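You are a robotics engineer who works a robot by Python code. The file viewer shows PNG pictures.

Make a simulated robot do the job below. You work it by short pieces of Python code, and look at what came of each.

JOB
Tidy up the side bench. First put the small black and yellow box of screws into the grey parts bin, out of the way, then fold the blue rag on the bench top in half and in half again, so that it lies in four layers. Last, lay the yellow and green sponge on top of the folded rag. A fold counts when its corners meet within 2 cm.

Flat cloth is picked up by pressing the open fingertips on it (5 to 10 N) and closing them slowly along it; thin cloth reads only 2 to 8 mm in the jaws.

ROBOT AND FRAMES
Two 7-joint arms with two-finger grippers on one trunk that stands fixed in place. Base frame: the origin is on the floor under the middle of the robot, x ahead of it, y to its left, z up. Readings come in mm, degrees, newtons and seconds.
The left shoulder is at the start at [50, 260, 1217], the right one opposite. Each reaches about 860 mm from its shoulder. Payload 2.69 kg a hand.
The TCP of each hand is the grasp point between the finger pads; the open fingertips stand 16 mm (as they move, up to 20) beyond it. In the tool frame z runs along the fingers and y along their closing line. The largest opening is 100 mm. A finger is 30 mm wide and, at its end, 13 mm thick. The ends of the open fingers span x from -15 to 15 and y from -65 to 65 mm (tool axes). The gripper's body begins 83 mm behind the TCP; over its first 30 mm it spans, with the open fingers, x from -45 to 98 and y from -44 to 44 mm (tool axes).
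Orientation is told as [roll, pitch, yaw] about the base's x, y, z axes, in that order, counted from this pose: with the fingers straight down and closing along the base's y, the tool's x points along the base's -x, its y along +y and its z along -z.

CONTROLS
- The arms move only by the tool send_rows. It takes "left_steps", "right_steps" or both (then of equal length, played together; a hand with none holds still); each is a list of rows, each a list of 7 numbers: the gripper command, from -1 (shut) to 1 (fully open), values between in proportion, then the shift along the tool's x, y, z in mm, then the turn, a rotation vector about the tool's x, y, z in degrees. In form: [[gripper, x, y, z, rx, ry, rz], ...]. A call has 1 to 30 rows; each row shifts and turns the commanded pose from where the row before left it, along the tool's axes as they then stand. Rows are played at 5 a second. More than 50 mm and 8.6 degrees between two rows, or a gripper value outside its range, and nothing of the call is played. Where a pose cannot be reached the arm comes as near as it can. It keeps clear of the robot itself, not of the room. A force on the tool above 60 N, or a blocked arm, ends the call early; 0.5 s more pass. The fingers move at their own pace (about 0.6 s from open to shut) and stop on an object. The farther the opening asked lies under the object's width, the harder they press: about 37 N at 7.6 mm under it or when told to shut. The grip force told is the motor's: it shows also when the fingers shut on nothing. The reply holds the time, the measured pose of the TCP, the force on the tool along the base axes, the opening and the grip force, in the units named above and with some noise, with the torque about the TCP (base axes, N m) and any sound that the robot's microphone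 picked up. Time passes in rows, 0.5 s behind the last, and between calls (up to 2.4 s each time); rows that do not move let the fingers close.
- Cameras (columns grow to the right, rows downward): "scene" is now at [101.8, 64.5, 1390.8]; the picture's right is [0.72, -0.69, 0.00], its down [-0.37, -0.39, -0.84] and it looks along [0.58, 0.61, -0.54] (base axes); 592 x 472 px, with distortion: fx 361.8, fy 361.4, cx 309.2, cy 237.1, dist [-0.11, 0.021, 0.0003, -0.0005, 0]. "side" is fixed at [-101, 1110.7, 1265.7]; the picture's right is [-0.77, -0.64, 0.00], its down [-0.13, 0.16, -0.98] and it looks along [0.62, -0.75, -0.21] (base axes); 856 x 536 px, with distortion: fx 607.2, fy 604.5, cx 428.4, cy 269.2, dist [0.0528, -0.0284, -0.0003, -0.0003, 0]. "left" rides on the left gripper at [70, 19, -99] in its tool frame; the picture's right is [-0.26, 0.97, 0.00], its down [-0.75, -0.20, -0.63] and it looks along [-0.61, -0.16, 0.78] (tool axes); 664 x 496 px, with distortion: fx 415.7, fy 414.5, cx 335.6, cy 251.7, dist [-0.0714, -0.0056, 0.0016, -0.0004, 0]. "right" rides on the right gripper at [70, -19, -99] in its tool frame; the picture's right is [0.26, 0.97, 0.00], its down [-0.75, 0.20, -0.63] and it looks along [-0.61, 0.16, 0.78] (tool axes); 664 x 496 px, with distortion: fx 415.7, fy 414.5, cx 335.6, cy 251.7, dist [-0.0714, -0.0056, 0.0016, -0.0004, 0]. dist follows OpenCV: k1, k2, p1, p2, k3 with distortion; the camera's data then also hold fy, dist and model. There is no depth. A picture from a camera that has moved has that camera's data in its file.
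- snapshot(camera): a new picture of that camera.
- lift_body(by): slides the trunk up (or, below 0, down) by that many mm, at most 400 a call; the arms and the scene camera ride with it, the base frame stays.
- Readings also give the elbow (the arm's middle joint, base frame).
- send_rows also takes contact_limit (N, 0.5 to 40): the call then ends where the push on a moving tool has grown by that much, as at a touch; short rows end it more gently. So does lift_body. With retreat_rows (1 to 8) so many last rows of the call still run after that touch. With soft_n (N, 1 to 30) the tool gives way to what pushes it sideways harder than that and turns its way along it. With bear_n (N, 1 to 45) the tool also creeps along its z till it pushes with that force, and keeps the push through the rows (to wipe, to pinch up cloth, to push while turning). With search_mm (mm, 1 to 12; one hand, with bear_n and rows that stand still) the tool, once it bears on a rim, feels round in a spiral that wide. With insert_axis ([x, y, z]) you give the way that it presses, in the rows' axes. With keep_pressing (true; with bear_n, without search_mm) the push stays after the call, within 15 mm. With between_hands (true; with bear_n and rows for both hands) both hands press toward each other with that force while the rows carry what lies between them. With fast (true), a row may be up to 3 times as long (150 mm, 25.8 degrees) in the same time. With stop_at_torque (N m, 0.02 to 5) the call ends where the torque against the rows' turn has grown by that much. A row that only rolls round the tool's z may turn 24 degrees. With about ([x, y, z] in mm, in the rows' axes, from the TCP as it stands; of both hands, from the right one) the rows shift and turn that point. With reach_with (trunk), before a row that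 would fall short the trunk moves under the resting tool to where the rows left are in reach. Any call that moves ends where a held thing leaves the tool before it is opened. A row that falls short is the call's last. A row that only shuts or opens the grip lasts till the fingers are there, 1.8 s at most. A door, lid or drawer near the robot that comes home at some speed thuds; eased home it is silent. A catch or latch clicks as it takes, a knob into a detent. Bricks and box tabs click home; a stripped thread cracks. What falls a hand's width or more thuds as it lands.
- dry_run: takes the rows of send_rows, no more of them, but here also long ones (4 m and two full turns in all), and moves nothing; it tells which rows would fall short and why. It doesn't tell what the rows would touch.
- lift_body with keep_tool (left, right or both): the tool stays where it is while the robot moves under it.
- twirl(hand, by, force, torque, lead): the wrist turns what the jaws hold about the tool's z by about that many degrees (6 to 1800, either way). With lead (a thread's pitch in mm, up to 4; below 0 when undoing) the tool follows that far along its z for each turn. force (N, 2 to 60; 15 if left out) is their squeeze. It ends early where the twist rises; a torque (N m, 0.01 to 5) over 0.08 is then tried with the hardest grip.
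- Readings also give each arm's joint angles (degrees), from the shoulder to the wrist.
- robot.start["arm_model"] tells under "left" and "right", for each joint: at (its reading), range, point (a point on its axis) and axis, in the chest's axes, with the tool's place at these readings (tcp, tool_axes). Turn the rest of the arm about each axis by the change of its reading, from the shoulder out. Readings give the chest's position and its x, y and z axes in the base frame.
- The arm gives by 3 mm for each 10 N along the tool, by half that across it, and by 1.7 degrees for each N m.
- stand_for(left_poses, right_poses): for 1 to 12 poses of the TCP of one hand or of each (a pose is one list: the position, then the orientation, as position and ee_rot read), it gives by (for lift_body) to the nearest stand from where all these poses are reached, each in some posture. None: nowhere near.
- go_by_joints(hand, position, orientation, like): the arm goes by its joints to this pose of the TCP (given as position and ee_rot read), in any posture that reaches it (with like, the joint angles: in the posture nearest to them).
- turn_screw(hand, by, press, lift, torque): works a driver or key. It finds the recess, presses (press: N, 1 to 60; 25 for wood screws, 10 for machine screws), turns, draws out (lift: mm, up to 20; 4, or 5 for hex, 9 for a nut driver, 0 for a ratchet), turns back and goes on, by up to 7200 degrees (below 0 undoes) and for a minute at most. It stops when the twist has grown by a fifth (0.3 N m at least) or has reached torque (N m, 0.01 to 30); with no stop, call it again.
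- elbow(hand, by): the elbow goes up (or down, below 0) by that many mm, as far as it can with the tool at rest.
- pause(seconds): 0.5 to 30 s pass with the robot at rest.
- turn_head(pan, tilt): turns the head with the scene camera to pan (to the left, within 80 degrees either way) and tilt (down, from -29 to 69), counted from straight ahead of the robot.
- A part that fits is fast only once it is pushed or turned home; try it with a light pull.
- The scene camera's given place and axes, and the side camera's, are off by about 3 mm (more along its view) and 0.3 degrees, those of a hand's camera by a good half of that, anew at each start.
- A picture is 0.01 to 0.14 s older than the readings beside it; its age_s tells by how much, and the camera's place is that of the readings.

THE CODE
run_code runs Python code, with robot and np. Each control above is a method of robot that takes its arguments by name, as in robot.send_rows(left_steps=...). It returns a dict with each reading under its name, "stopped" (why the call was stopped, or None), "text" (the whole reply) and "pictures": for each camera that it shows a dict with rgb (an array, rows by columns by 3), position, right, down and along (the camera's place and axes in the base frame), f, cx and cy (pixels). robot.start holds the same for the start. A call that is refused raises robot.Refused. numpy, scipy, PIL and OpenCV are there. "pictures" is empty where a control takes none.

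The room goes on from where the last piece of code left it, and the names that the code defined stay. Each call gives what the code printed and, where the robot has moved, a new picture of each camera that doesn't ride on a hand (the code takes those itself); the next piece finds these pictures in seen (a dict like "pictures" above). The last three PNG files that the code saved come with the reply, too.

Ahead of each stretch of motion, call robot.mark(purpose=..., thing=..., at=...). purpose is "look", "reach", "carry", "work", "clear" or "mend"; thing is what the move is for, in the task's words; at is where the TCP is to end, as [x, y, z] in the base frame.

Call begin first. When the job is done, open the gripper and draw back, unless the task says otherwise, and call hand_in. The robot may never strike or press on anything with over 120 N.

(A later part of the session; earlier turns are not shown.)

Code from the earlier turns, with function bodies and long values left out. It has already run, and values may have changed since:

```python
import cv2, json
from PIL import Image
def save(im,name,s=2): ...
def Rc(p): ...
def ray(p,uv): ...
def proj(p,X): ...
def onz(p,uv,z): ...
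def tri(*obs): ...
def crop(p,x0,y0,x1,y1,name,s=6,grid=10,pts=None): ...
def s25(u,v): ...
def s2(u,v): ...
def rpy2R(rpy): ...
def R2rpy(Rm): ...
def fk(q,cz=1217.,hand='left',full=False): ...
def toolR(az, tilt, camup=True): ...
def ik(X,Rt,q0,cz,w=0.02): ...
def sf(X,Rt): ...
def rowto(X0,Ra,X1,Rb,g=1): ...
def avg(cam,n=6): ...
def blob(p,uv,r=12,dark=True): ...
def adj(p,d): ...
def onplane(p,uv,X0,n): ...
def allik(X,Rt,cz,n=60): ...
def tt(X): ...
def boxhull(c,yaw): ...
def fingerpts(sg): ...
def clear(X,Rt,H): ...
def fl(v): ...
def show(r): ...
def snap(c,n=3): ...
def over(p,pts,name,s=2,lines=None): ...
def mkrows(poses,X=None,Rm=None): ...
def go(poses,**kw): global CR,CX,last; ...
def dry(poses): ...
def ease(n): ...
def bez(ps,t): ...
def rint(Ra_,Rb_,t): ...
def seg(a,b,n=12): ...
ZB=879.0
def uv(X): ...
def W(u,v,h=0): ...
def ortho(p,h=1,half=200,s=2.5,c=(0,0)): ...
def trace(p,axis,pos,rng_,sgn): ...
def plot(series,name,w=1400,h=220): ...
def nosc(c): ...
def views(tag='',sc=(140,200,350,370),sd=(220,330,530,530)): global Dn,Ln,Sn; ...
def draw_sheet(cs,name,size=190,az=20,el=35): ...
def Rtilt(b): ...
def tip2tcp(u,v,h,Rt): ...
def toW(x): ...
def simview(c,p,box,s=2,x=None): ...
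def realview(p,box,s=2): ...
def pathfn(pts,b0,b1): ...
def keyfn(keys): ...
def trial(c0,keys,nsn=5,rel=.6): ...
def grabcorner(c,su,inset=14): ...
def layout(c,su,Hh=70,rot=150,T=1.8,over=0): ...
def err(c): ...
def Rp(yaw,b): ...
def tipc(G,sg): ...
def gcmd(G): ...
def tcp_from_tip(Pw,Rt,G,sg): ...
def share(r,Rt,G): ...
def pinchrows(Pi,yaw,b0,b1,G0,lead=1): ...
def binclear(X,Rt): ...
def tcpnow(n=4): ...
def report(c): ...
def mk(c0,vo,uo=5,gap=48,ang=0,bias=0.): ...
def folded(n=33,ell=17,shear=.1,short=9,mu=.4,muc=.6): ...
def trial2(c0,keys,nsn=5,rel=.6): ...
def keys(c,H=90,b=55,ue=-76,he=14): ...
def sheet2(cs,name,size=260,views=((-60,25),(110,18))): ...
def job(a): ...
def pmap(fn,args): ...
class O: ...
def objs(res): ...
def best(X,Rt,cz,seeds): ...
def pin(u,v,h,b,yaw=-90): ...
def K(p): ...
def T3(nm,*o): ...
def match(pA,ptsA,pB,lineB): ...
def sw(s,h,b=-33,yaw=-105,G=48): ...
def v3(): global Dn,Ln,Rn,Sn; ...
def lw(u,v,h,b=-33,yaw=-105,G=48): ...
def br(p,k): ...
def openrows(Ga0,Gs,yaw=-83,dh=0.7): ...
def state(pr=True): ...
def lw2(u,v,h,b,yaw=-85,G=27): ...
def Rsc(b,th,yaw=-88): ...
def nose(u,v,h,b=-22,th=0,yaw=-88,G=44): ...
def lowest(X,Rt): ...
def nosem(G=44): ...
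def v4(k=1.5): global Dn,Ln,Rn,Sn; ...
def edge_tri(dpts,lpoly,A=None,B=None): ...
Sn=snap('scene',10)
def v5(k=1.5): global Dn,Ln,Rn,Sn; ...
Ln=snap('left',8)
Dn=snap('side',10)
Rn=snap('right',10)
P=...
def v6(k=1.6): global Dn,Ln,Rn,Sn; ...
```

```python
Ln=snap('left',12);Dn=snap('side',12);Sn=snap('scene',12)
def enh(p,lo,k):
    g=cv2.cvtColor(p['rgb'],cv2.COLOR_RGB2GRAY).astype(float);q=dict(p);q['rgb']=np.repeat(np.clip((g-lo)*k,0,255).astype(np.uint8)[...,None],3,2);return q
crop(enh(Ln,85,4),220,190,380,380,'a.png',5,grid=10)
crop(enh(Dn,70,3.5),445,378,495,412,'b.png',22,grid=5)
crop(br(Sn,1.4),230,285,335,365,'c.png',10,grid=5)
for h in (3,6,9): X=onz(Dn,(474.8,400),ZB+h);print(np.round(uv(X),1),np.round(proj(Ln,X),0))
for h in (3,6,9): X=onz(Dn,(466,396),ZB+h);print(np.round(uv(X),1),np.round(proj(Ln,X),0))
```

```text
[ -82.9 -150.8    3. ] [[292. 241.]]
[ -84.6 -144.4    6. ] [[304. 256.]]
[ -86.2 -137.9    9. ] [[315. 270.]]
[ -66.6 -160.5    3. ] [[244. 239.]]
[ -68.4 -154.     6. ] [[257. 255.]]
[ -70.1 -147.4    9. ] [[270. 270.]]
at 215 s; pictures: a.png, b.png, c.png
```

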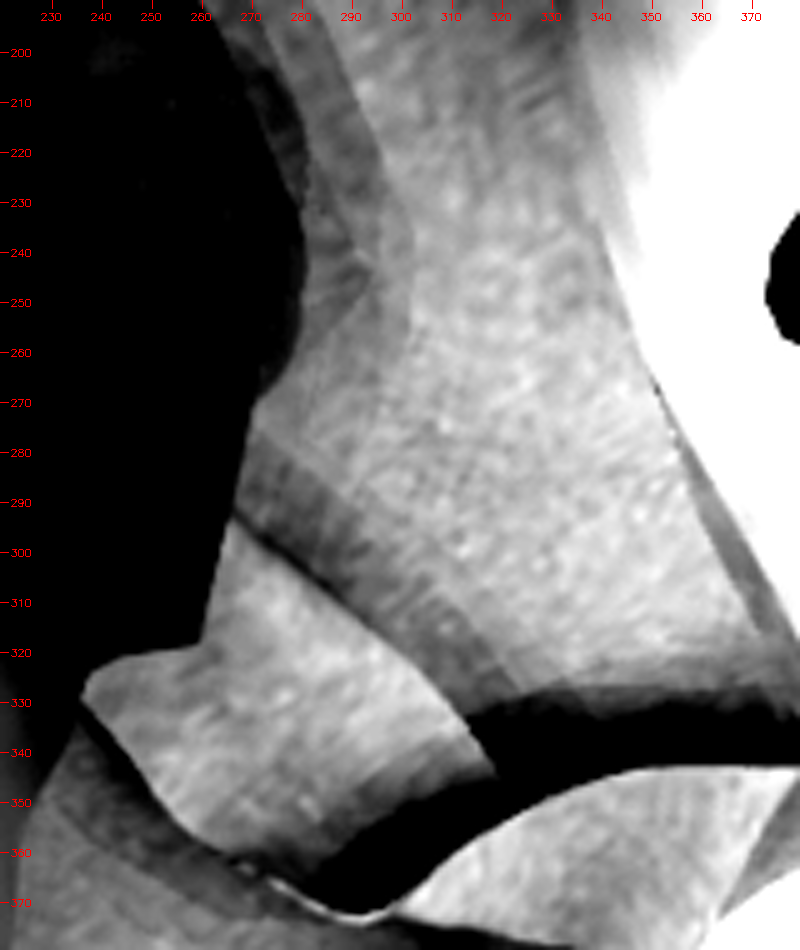

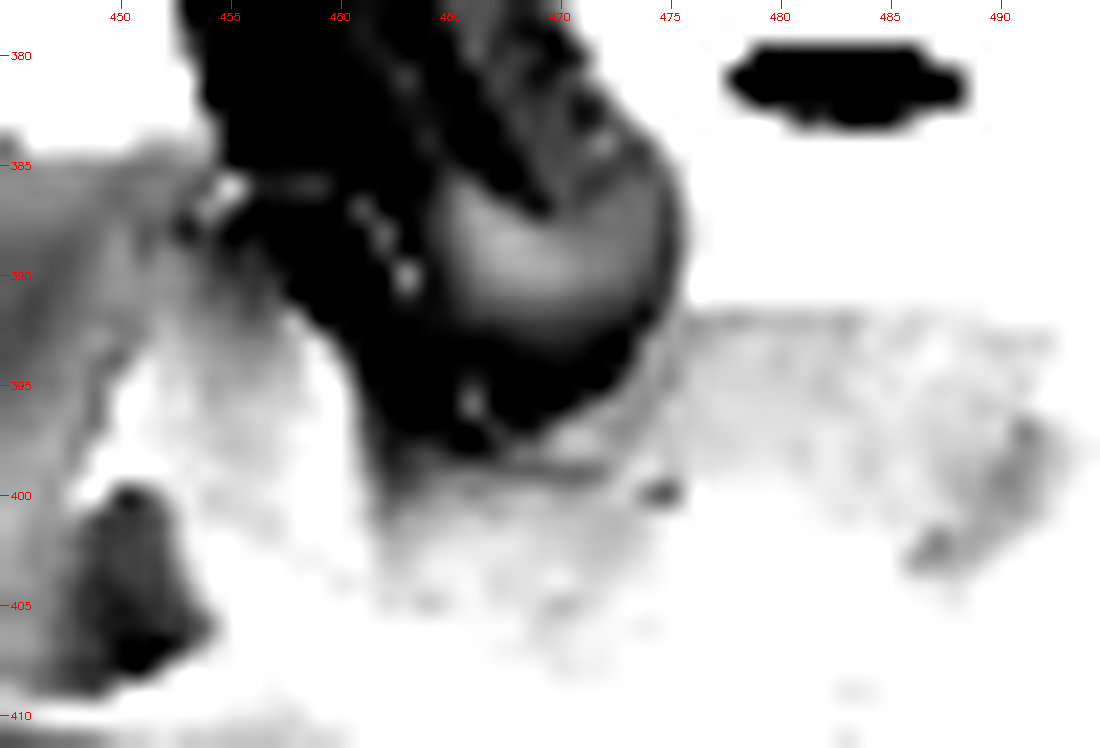

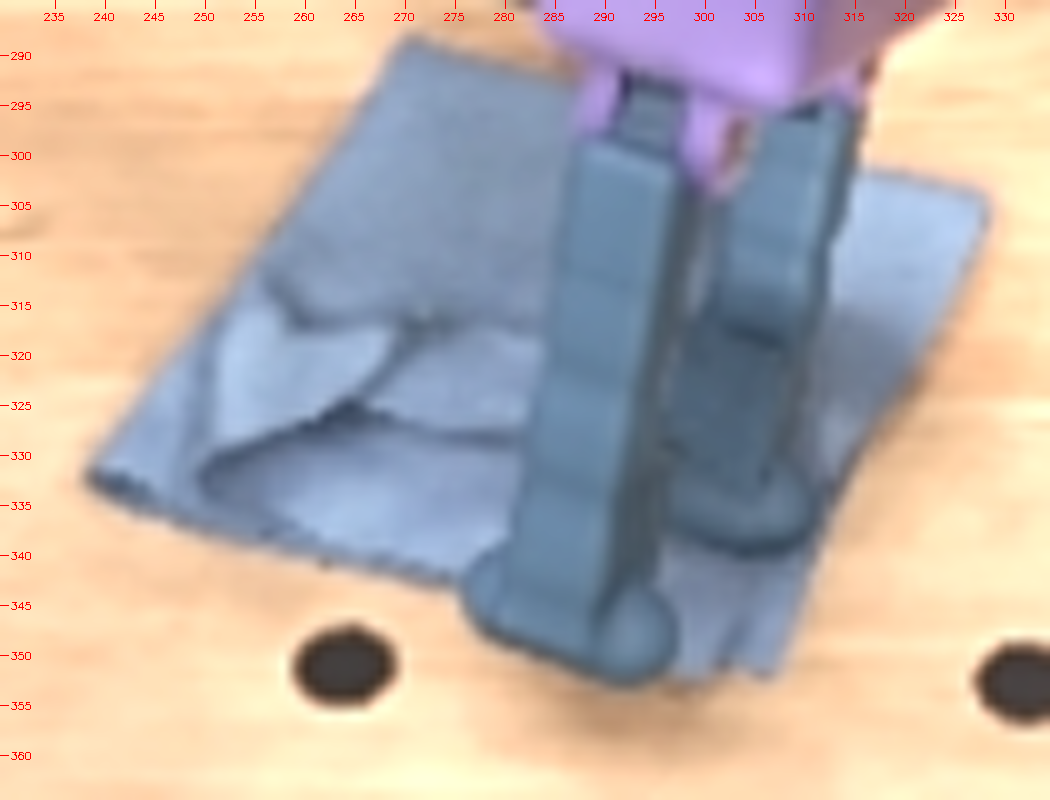

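```python
P=[nose(u,v,h,-26,th,y) for u,v,h,th,y in [(-71.5,-163.3,12.7,-1,-86.5),(-73,-165,12.6,-2,-84.5),(-75,-167.2,12.5,-3,-82),(-77,-169.5,12.5,-4,-79.5),(-79,-172,12.4,-4.5,-77)]]
dry(P);print([round(float(binclear(p[1],p[2])),0) for p in P])
robot.mark(purpose='mend',thing='blue rag',at=[float(a) for a in P[-1][1]])
go(P);print(nosem());v6()
```

```text
every row is in reach
[148.0, 148.0, 148.0, 148.0, 148.0]
stopped None; time 216.9; left_position [382.1, 377.3, 916.7]; left_ee_rot [27.1, 4.3, 123.4]; left_wrist_force [-0.6, -0.6, -0.1]; left_ft_torque [0.01, -0.01, -0.02]; left_finger_gap 43.6; left_gripper_force 0.0; left_joint angles [90.7, 70.2, -111.4, 98.1, -66.8, 80.5, -36.0]; left_elbow [176.2, 565.3, 1212.9]; chest position [-0.1, -0.2, 1217.9]; ["left joints allow a turn about the tool's z of: [130.0, -210.0]"]
[ -79.3 -170.8   12.8]
at 217 s; pictures: scene, side, a.png, b.png, c.png
```

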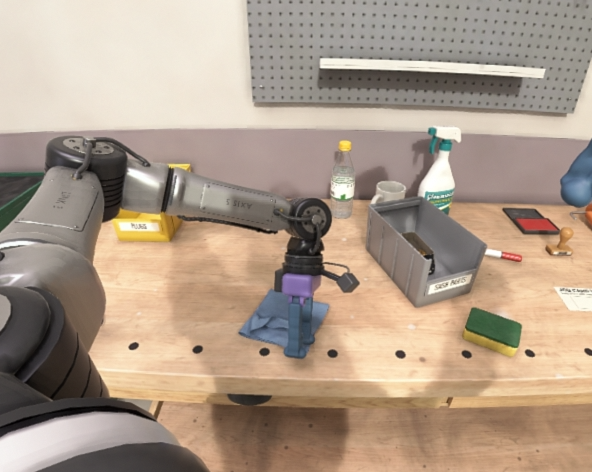

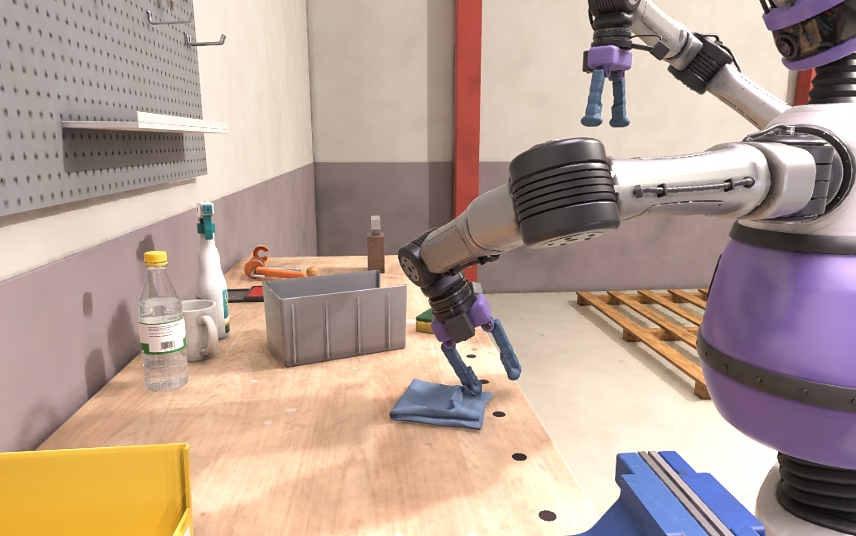

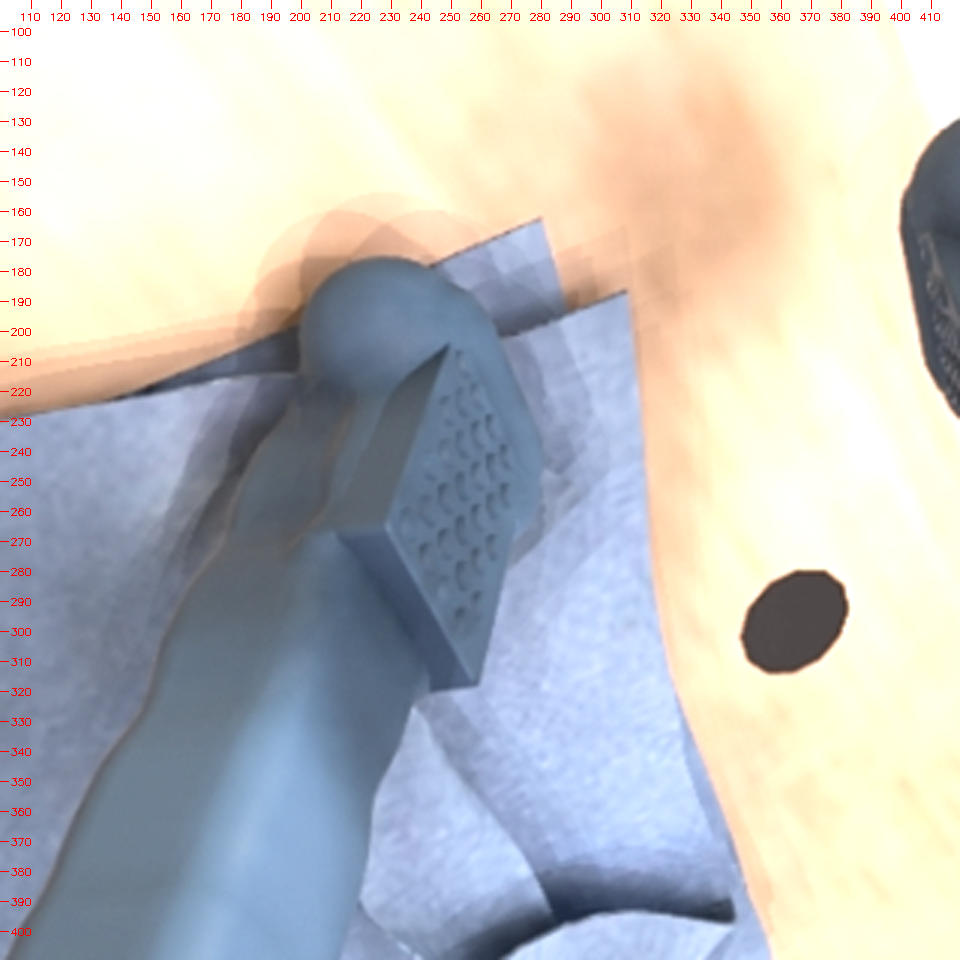

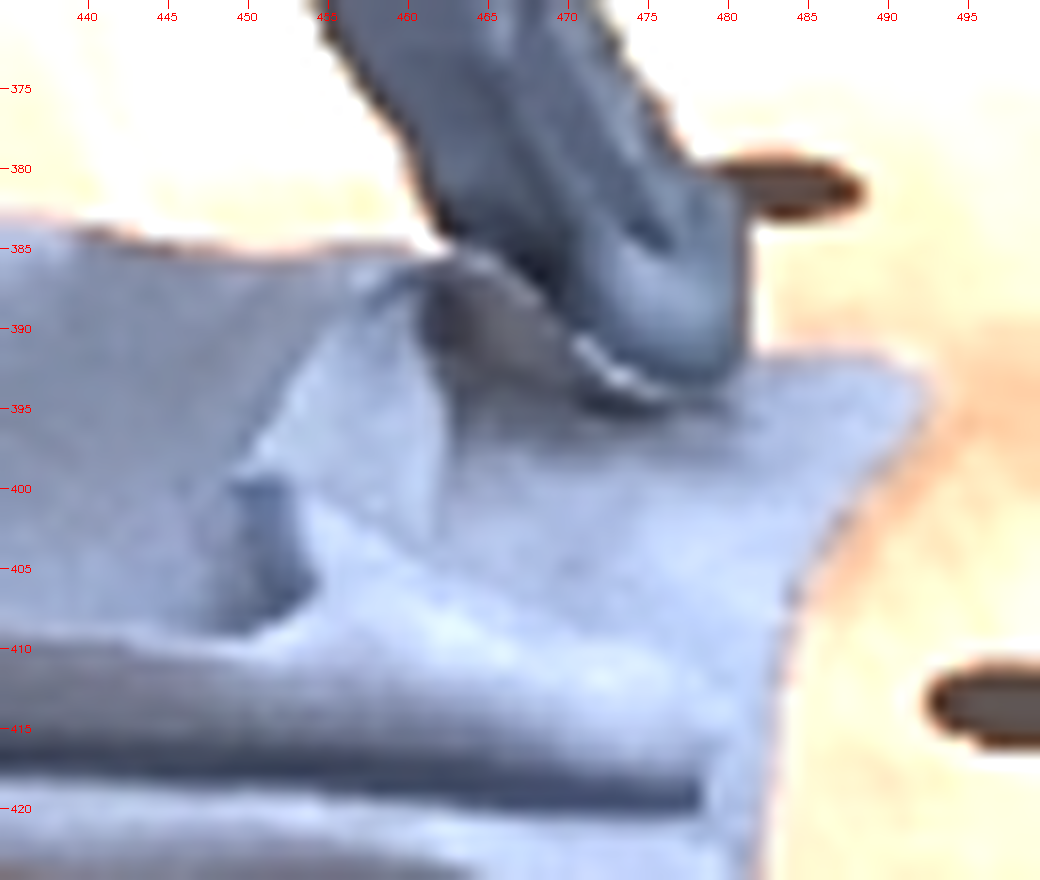

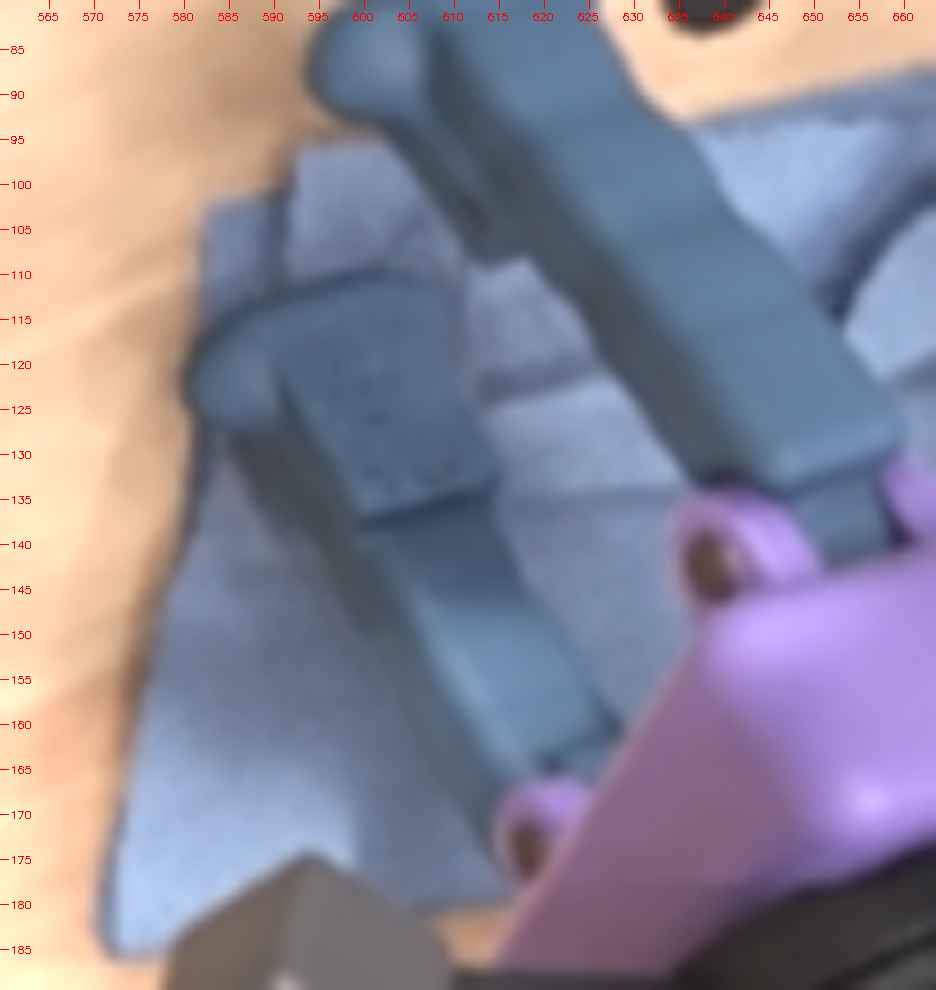

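```python
Ln=snap('left',12);Dn=snap('side',12)
crop(enh(Ln,75,3.5),230,170,340,300,'a.png',8,grid=10)
crop(enh(Dn,60,3),450,378,500,412,'b.png',22,grid=5)
T3('Ftop',(Dn,(492.6,393)),(Ln,(308.5,186)))
print(np.round(uv(onz(Ln,(280,162),ZB+0.6)),1))
print(np.round(uv(onz(Ln,(291,243),ZB+3.5)),1),np.round(proj(Dn,onz(Ln,(291,243),ZB+3.5)),1))
```

```text
Ftop [-102.  -183.6    3.4] [0.5, 0.5]
[ -93.1 -193.6    0.6]
[ -91.6 -162.9    3.5] [[482.4 397.3]]
at 217 s; pictures: a.png, b.png
```

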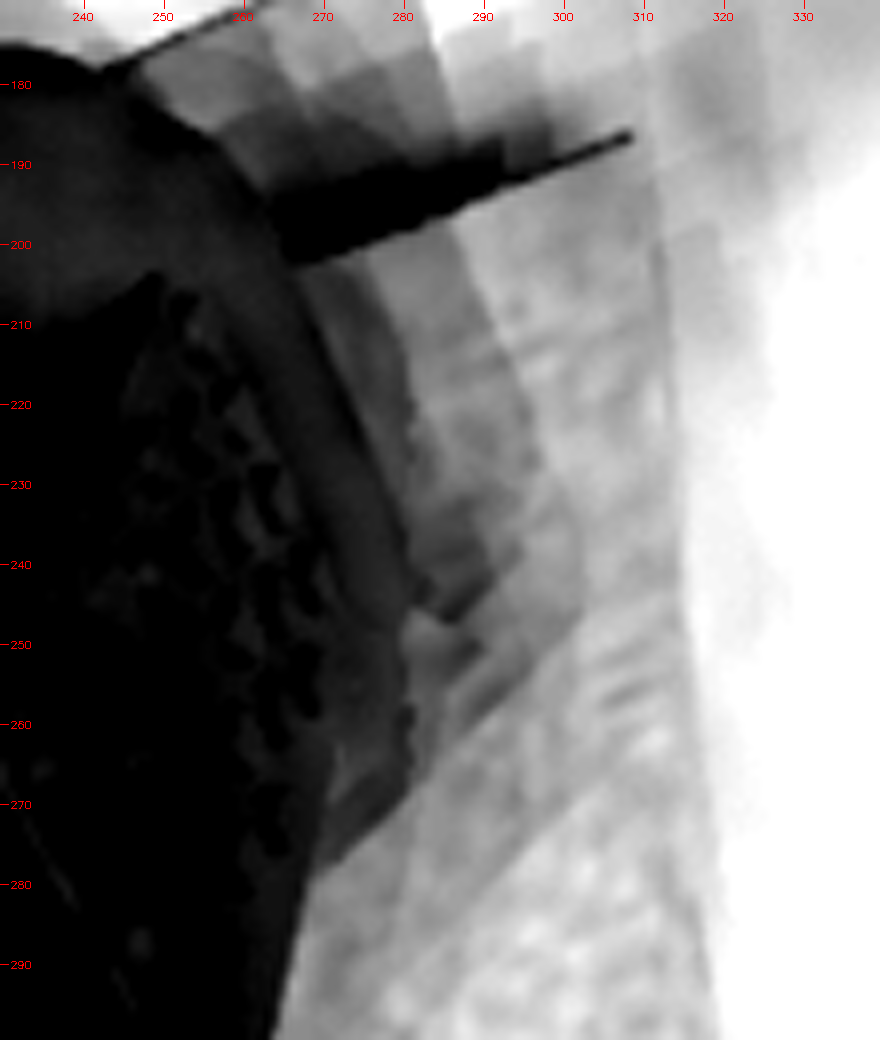

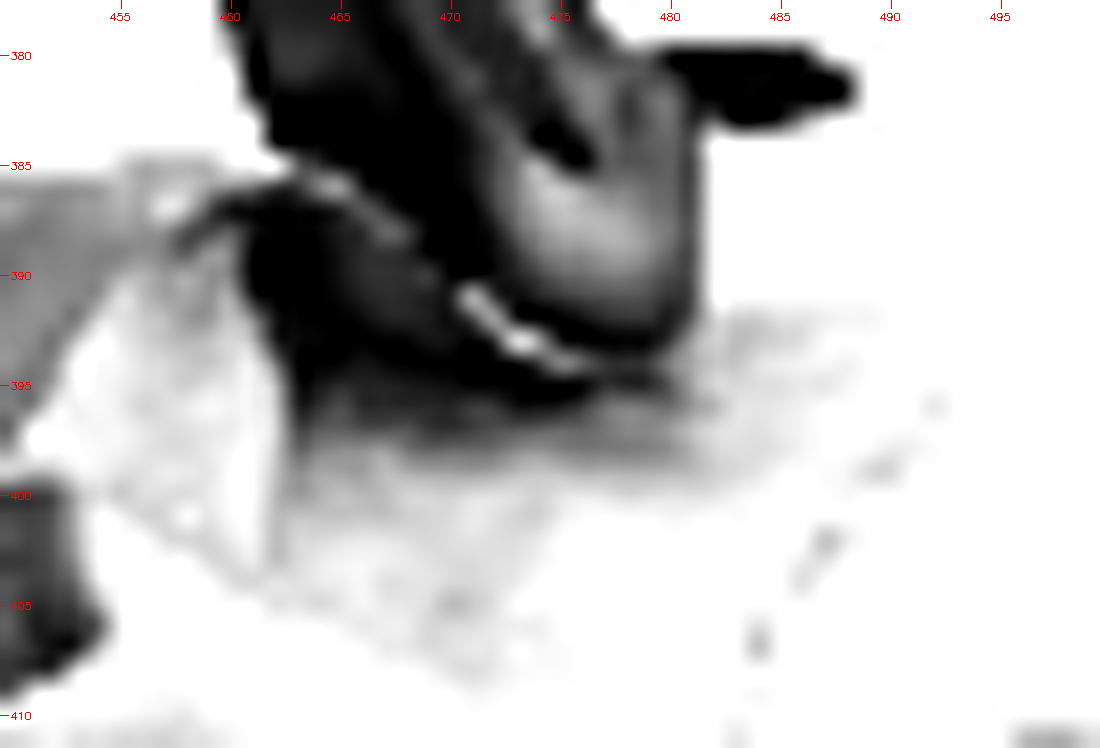

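```python
P=[nose(u,v,h,-26,th,y) for u,v,h,th,y in [(-81,-173.3,12.2,-5,-75),(-83.5,-175,12.1,-5.5,-72.5),(-86,-177,12.0,-6,-70),(-88.5,-179,11.9,-6.5,-67.5),(-90.5,-181,11.9,-7,-65)]]
dry(P)
robot.mark(purpose='mend',thing='blue rag',at=[float(a) for a in P[-1][1]])
go(P);print(nosem());v6();crop(br(Sn,1.4),230,285,335,365,'c.png',10,grid=5)
```

```text
every row is in reach
stopped None; time 218.2; left_position [378.3, 362.9, 915.8]; left_ee_rot [29.2, 6.4, 135.6]; left_wrist_force [0.3, -0.4, -0.1]; left_ft_torque [0.01, 0.02, 0.01]; left_finger_gap 43.6; left_gripper_force 0.0; left_joint angles [89.2, 73.5, -110.4, 100.6, -63.5, 74.7, -27.9]; left_elbow [162.0, 569.4, 1208.9]; chest position [-0.1, -0.3, 1217.9]; ["left joints allow a turn about the tool's z of: [140.0, -200.0]"]
[ -91.  -180.4   11. ]
at 218 s; pictures: scene, side, a.png, b.png, c.png
```

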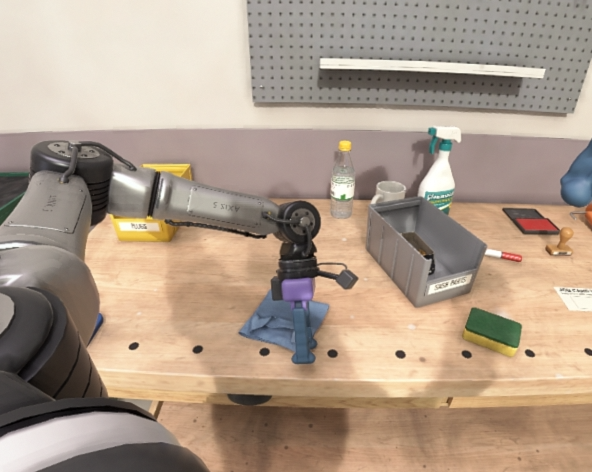

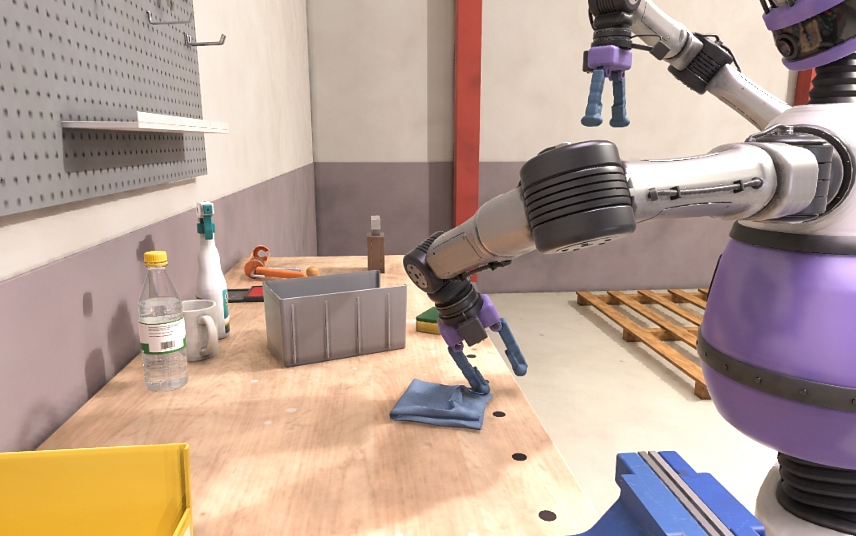

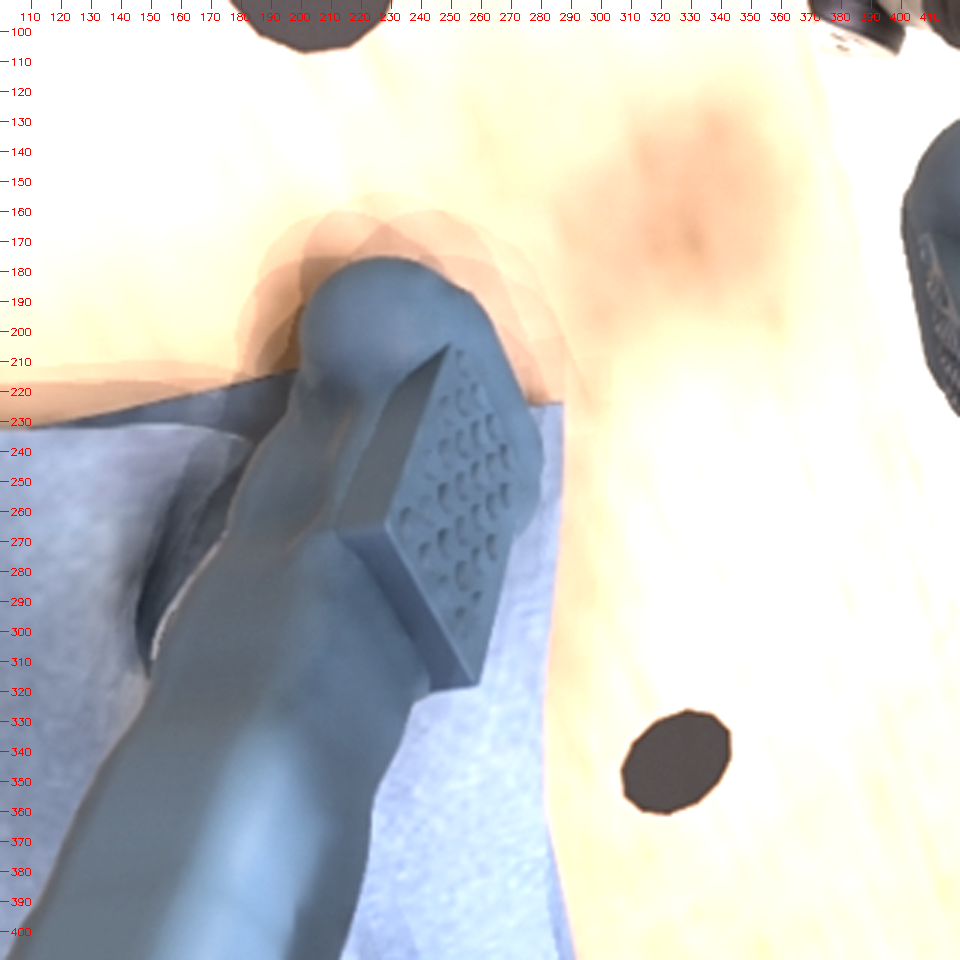

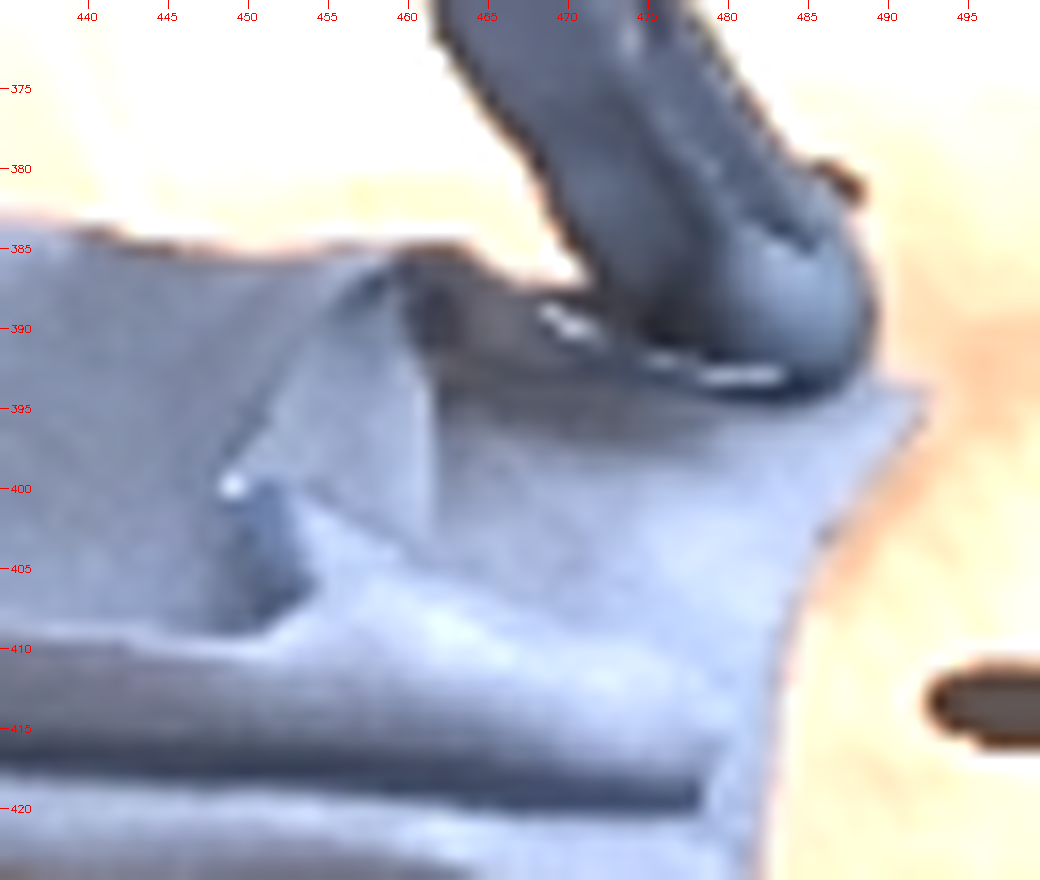

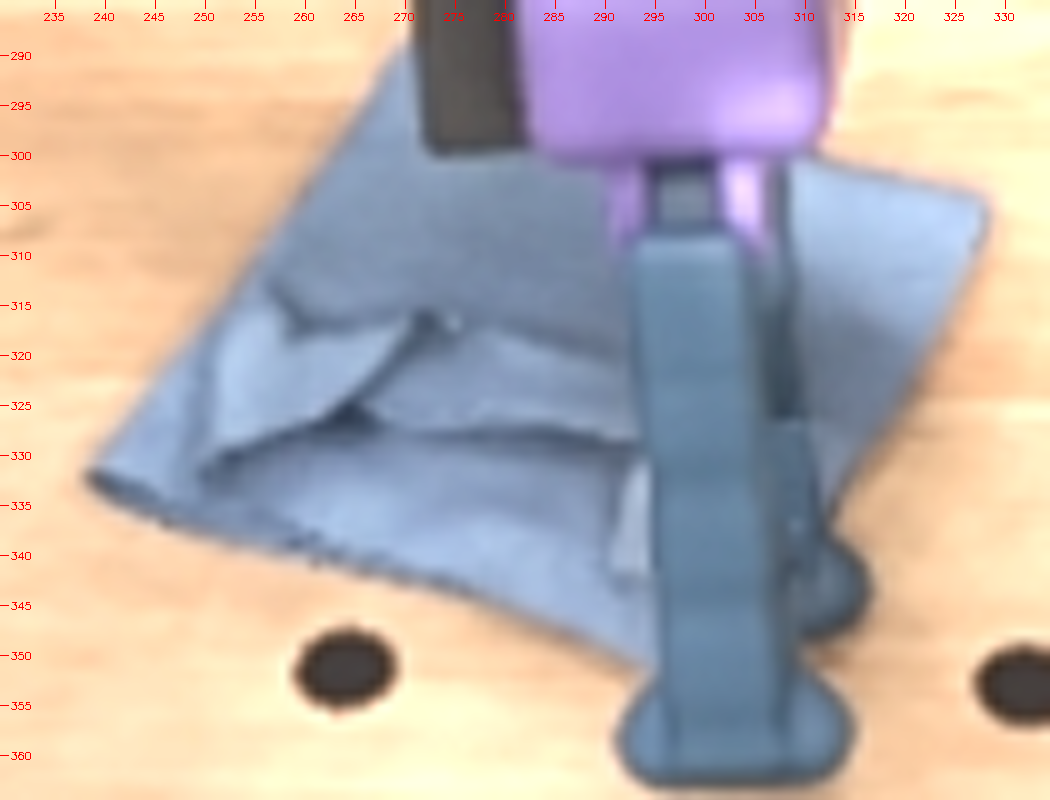

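```python
P=[nose(u,v,h,-26,th,y) for u,v,h,th,y in [(-90.5,-181,15,-7,-65),(-89.5,-180,22,-6.5,-66),(-86,-177,30,-5.5,-69),(-78,-171,36,-4.5,-73),(-66,-163,39,-3,-78),(-52,-154,38,-1.5,-83),(-39,-146,35,-0.5,-86.5),(-31,-141,30,0,-88)]]
dry(P)
robot.mark(purpose='mend',thing='blue rag',at=[float(a) for a in P[-1][1]])
go(P);print(nosem());v6();crop(br(Sn,1.4),230,285,335,365,'c.png',10,grid=5);crop(br(Ln,1.5),230,80,480,370,'a.png',4,grid=10)
```

```text
every row is in reach
stopped None; time 220.1; left_position [414.4, 424.3, 930.3]; left_ee_rot [26.2, 0.1, 112.6]; left_wrist_force [0.8, -0.7, 0.6]; left_ft_torque [0.06, 0.01, 0.02]; left_finger_gap 43.6; left_gripper_force 0.1; left_joint angles [91.0, 65.0, -109.0, 86.5, -70.5, 91.3, -48.9]; left_elbow [209.1, 551.5, 1213.5]; chest position [-0.1, -0.3, 1217.9]; ["left joints allow a turn about the tool's z of: [120.0, -220.0]"]
[ -30.6 -140.    27.3]
at 220 s; pictures: scene, side, b.png, c.png, a.png
```

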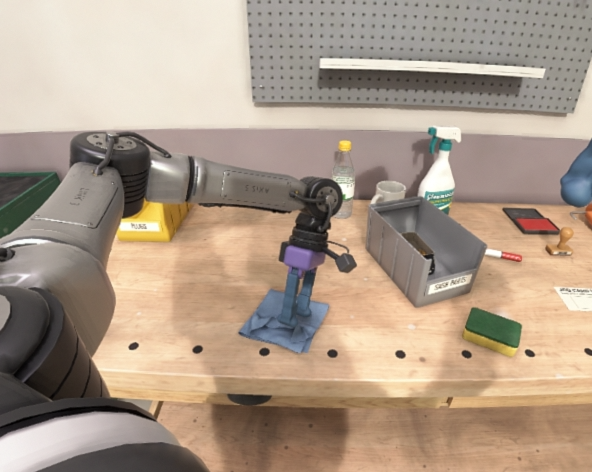

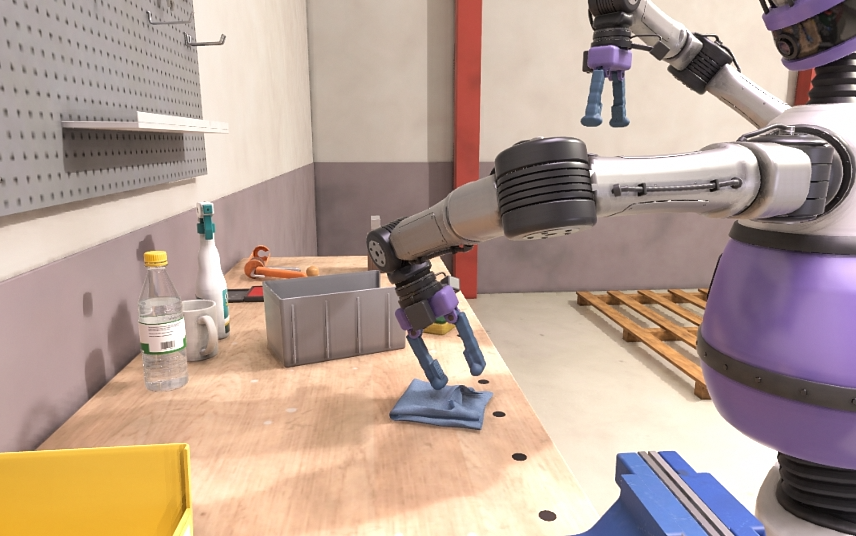

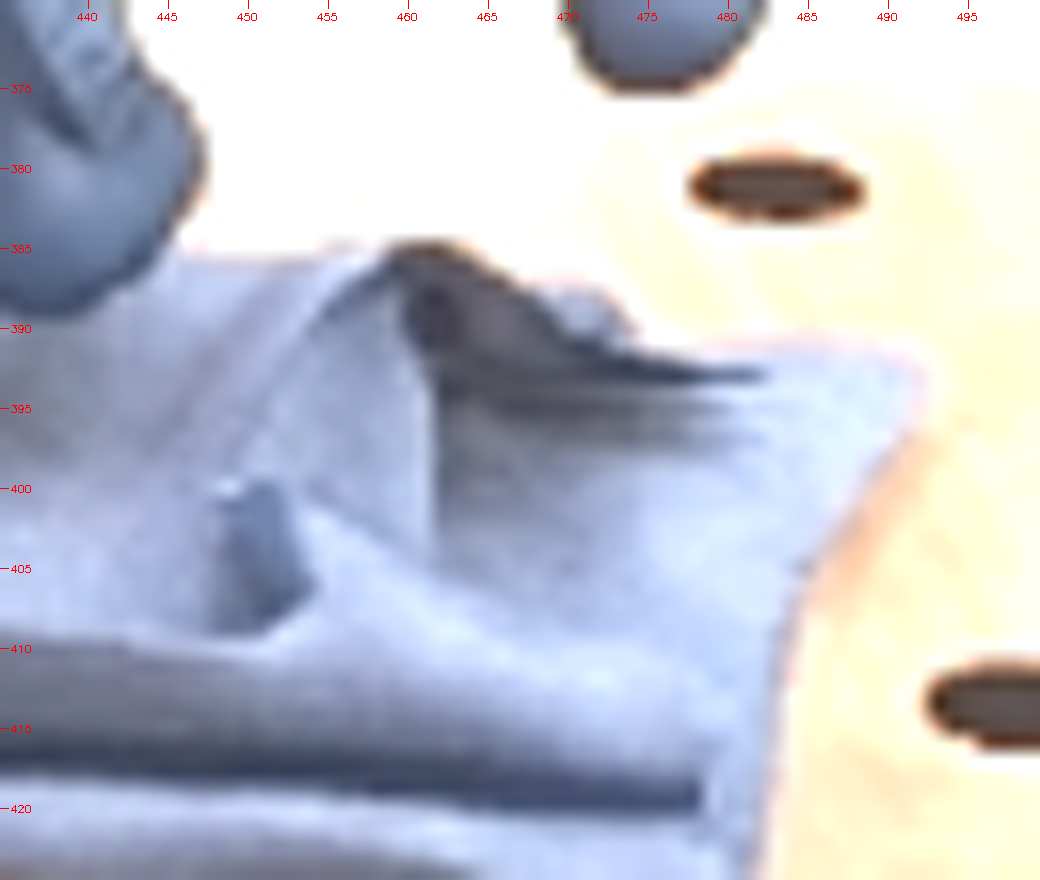

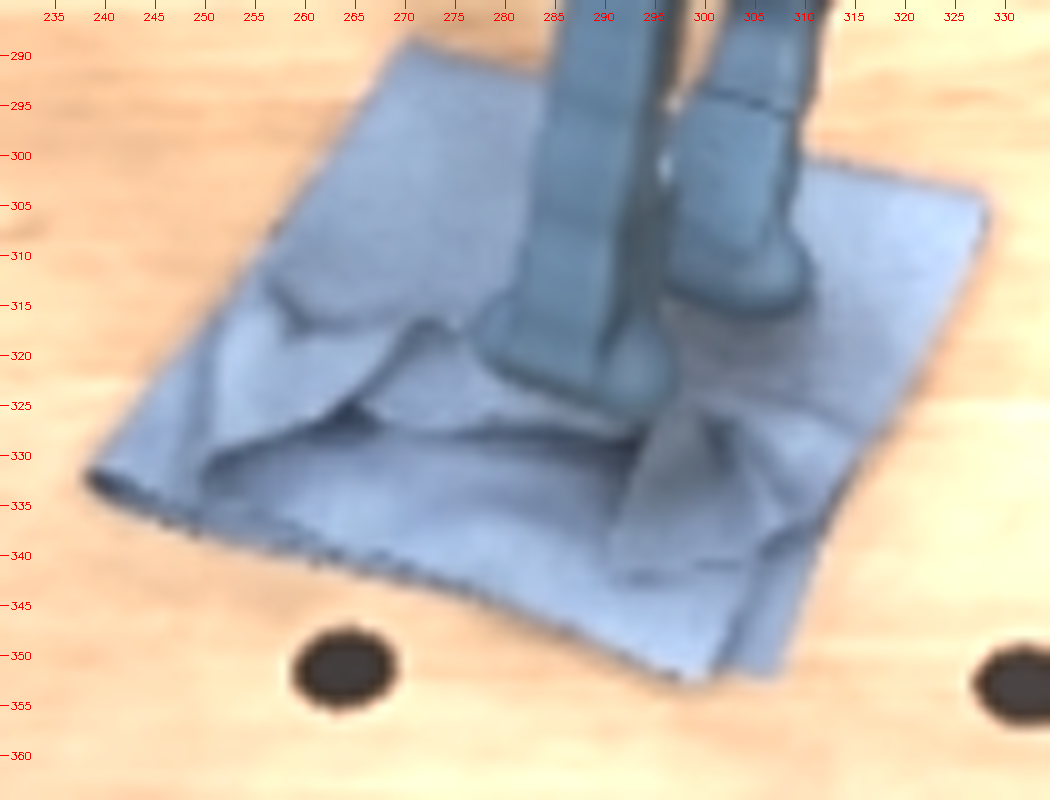

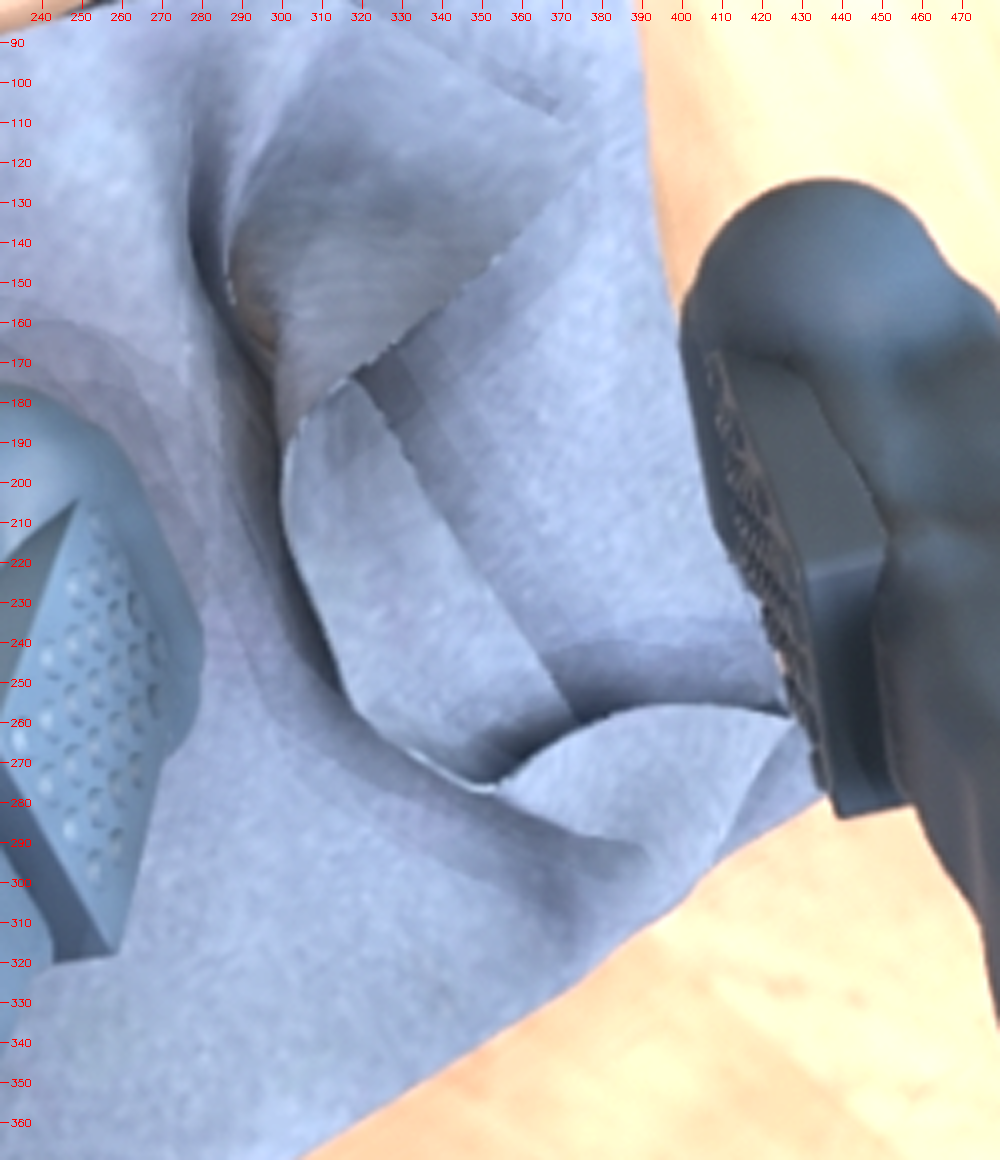

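```python
Rn=snap('right',10);Sn=snap('scene',10);Ln=snap('left',8)
crop(br(Rn,1.4),560,80,664,190,'c.png',9,grid=5)
T3('corner',(Dn,(483,393)),(Ln,(376,113)),(Sn,(290.8,342.8)))
FE=[(376,113),(352,146),(333,162),(316,174),(304,187),(300,203),(304,222),(312,241),(319,257),(334,268),(349,277),(360,272),(378,260),(397,256),(427,259)]
edge_tri([(293,335),(295,329),(297,325),(276,317),(272,316.5),(268,321),(262,326.5)],FE,Sn,Ln)
edge_tri([(470,390),(462,385),(458,386.5),(454,390),(450,397),(448.5,400)],FE,Dn,Ln)
Image.fromarray(ortho(br(Ln,1.4),4,70,6,(-60,-130))).save('a.png')
```

```text
corner [ -92.9 -161.1   10.3] [1.0, 0.8, 1.2]
(293, 335) [ -81.8 -159.1   17.1] 0.2
(295, 329) [ -73.2 -158.6   24.1] 0.0
(297, 325) [ -66.8 -159.4   28.7] 0.0
(276, 317) [ -55.4 -108.6   15.7] 0.2
(272, 316.5) [ -59.7 -102.4   18.3] 0.0
(268, 321) [-61.5 -93.7   3.9] 0.0
(262, 326.5) [-64.7 -80.8 -14.5] 0.2
(470, 390) [ -74.4 -154.4   16.4] 0.2
(462, 385) [ -61.9 -154.5   22.6] 0.2
(458, 386.5) [ -56.4 -151.3   20.7] 0.0
(454, 390) [ -52.2 -144.4   17.3] 0.0
(450, 397) [ -51.6 -126.2   13.6] 0.0
(448.5, 400) [ -52.3 -116.2   13.2] 0.0
at 220 s; pictures: c.png, a.png
```

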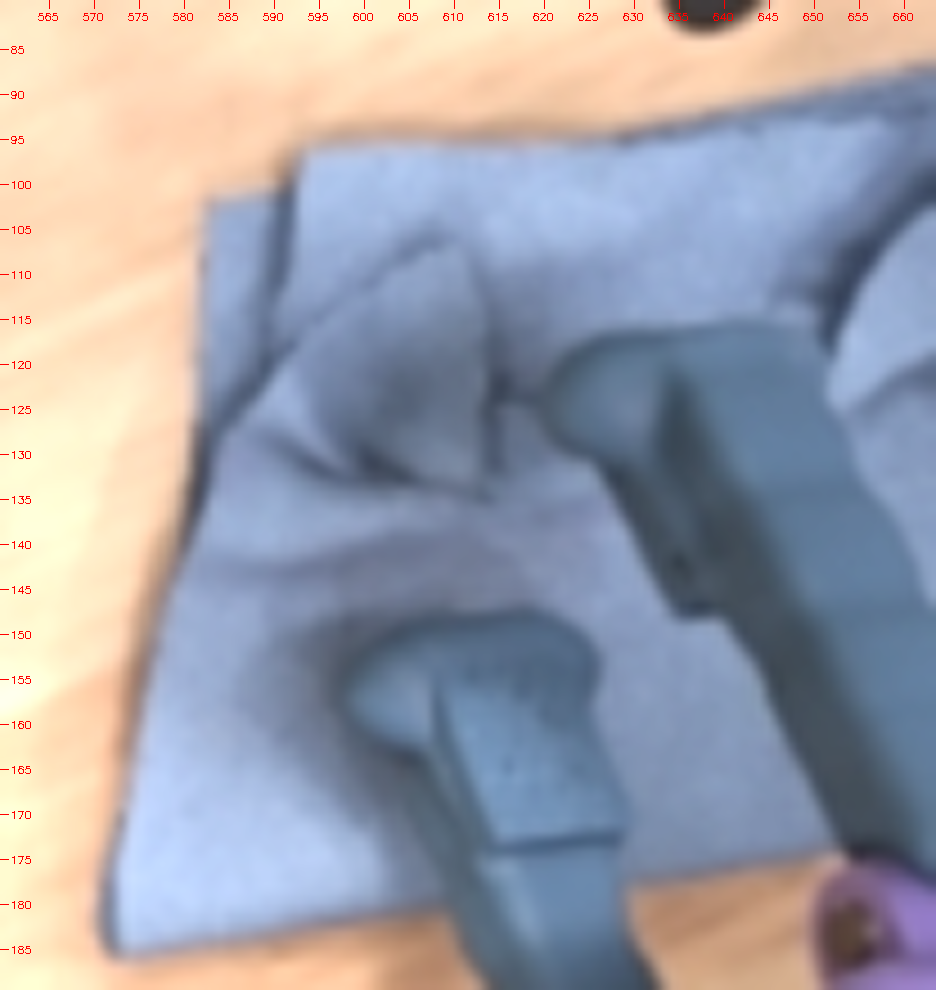

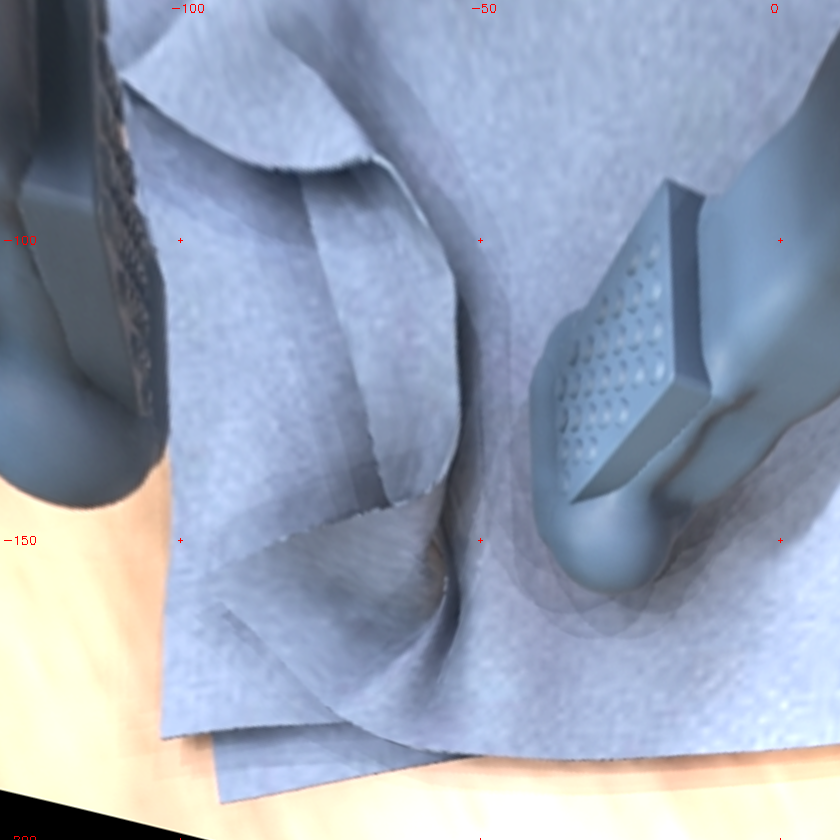

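```python
P=[nose(u,v,h,-26,0,-88) for u,v,h in [(-29.5,-136,25),(-30,-132,20),(-32.5,-130,16.5),(-35.5,-129.5,15),(-38,-129.5,14.6)]]
robot.mark(purpose='mend',thing='blue rag',at=[float(a) for a in P[-1][1]])
go(P);print(nosem());v6();crop(br(Ln,1.5),230,60,480,350,'a.png',4,grid=10)
```

```text
stopped None; time 221.5; left_position [403.2, 434.0, 917.6]; left_ee_rot [26.1, 0.2, 112.6]; left_wrist_force [-0.1, 0.3, -0.5]; left_ft_torque [0.06, -0.02, 0.02]; left_finger_gap 43.6; left_gripper_force 0.1; left_joint angles [91.1, 66.5, -111.6, 87.4, -70.9, 89.0, -50.2]; left_elbow [198.0, 555.0, 1212.3]; chest position [-0.2, -0.3, 1218.0]; ["left joints allow a turn about the tool's z of: [120.0, -220.0]"]
[ -37.7 -127.1   14.6]
at 222 s; pictures: scene, side, b.png, c.png, a.png
```

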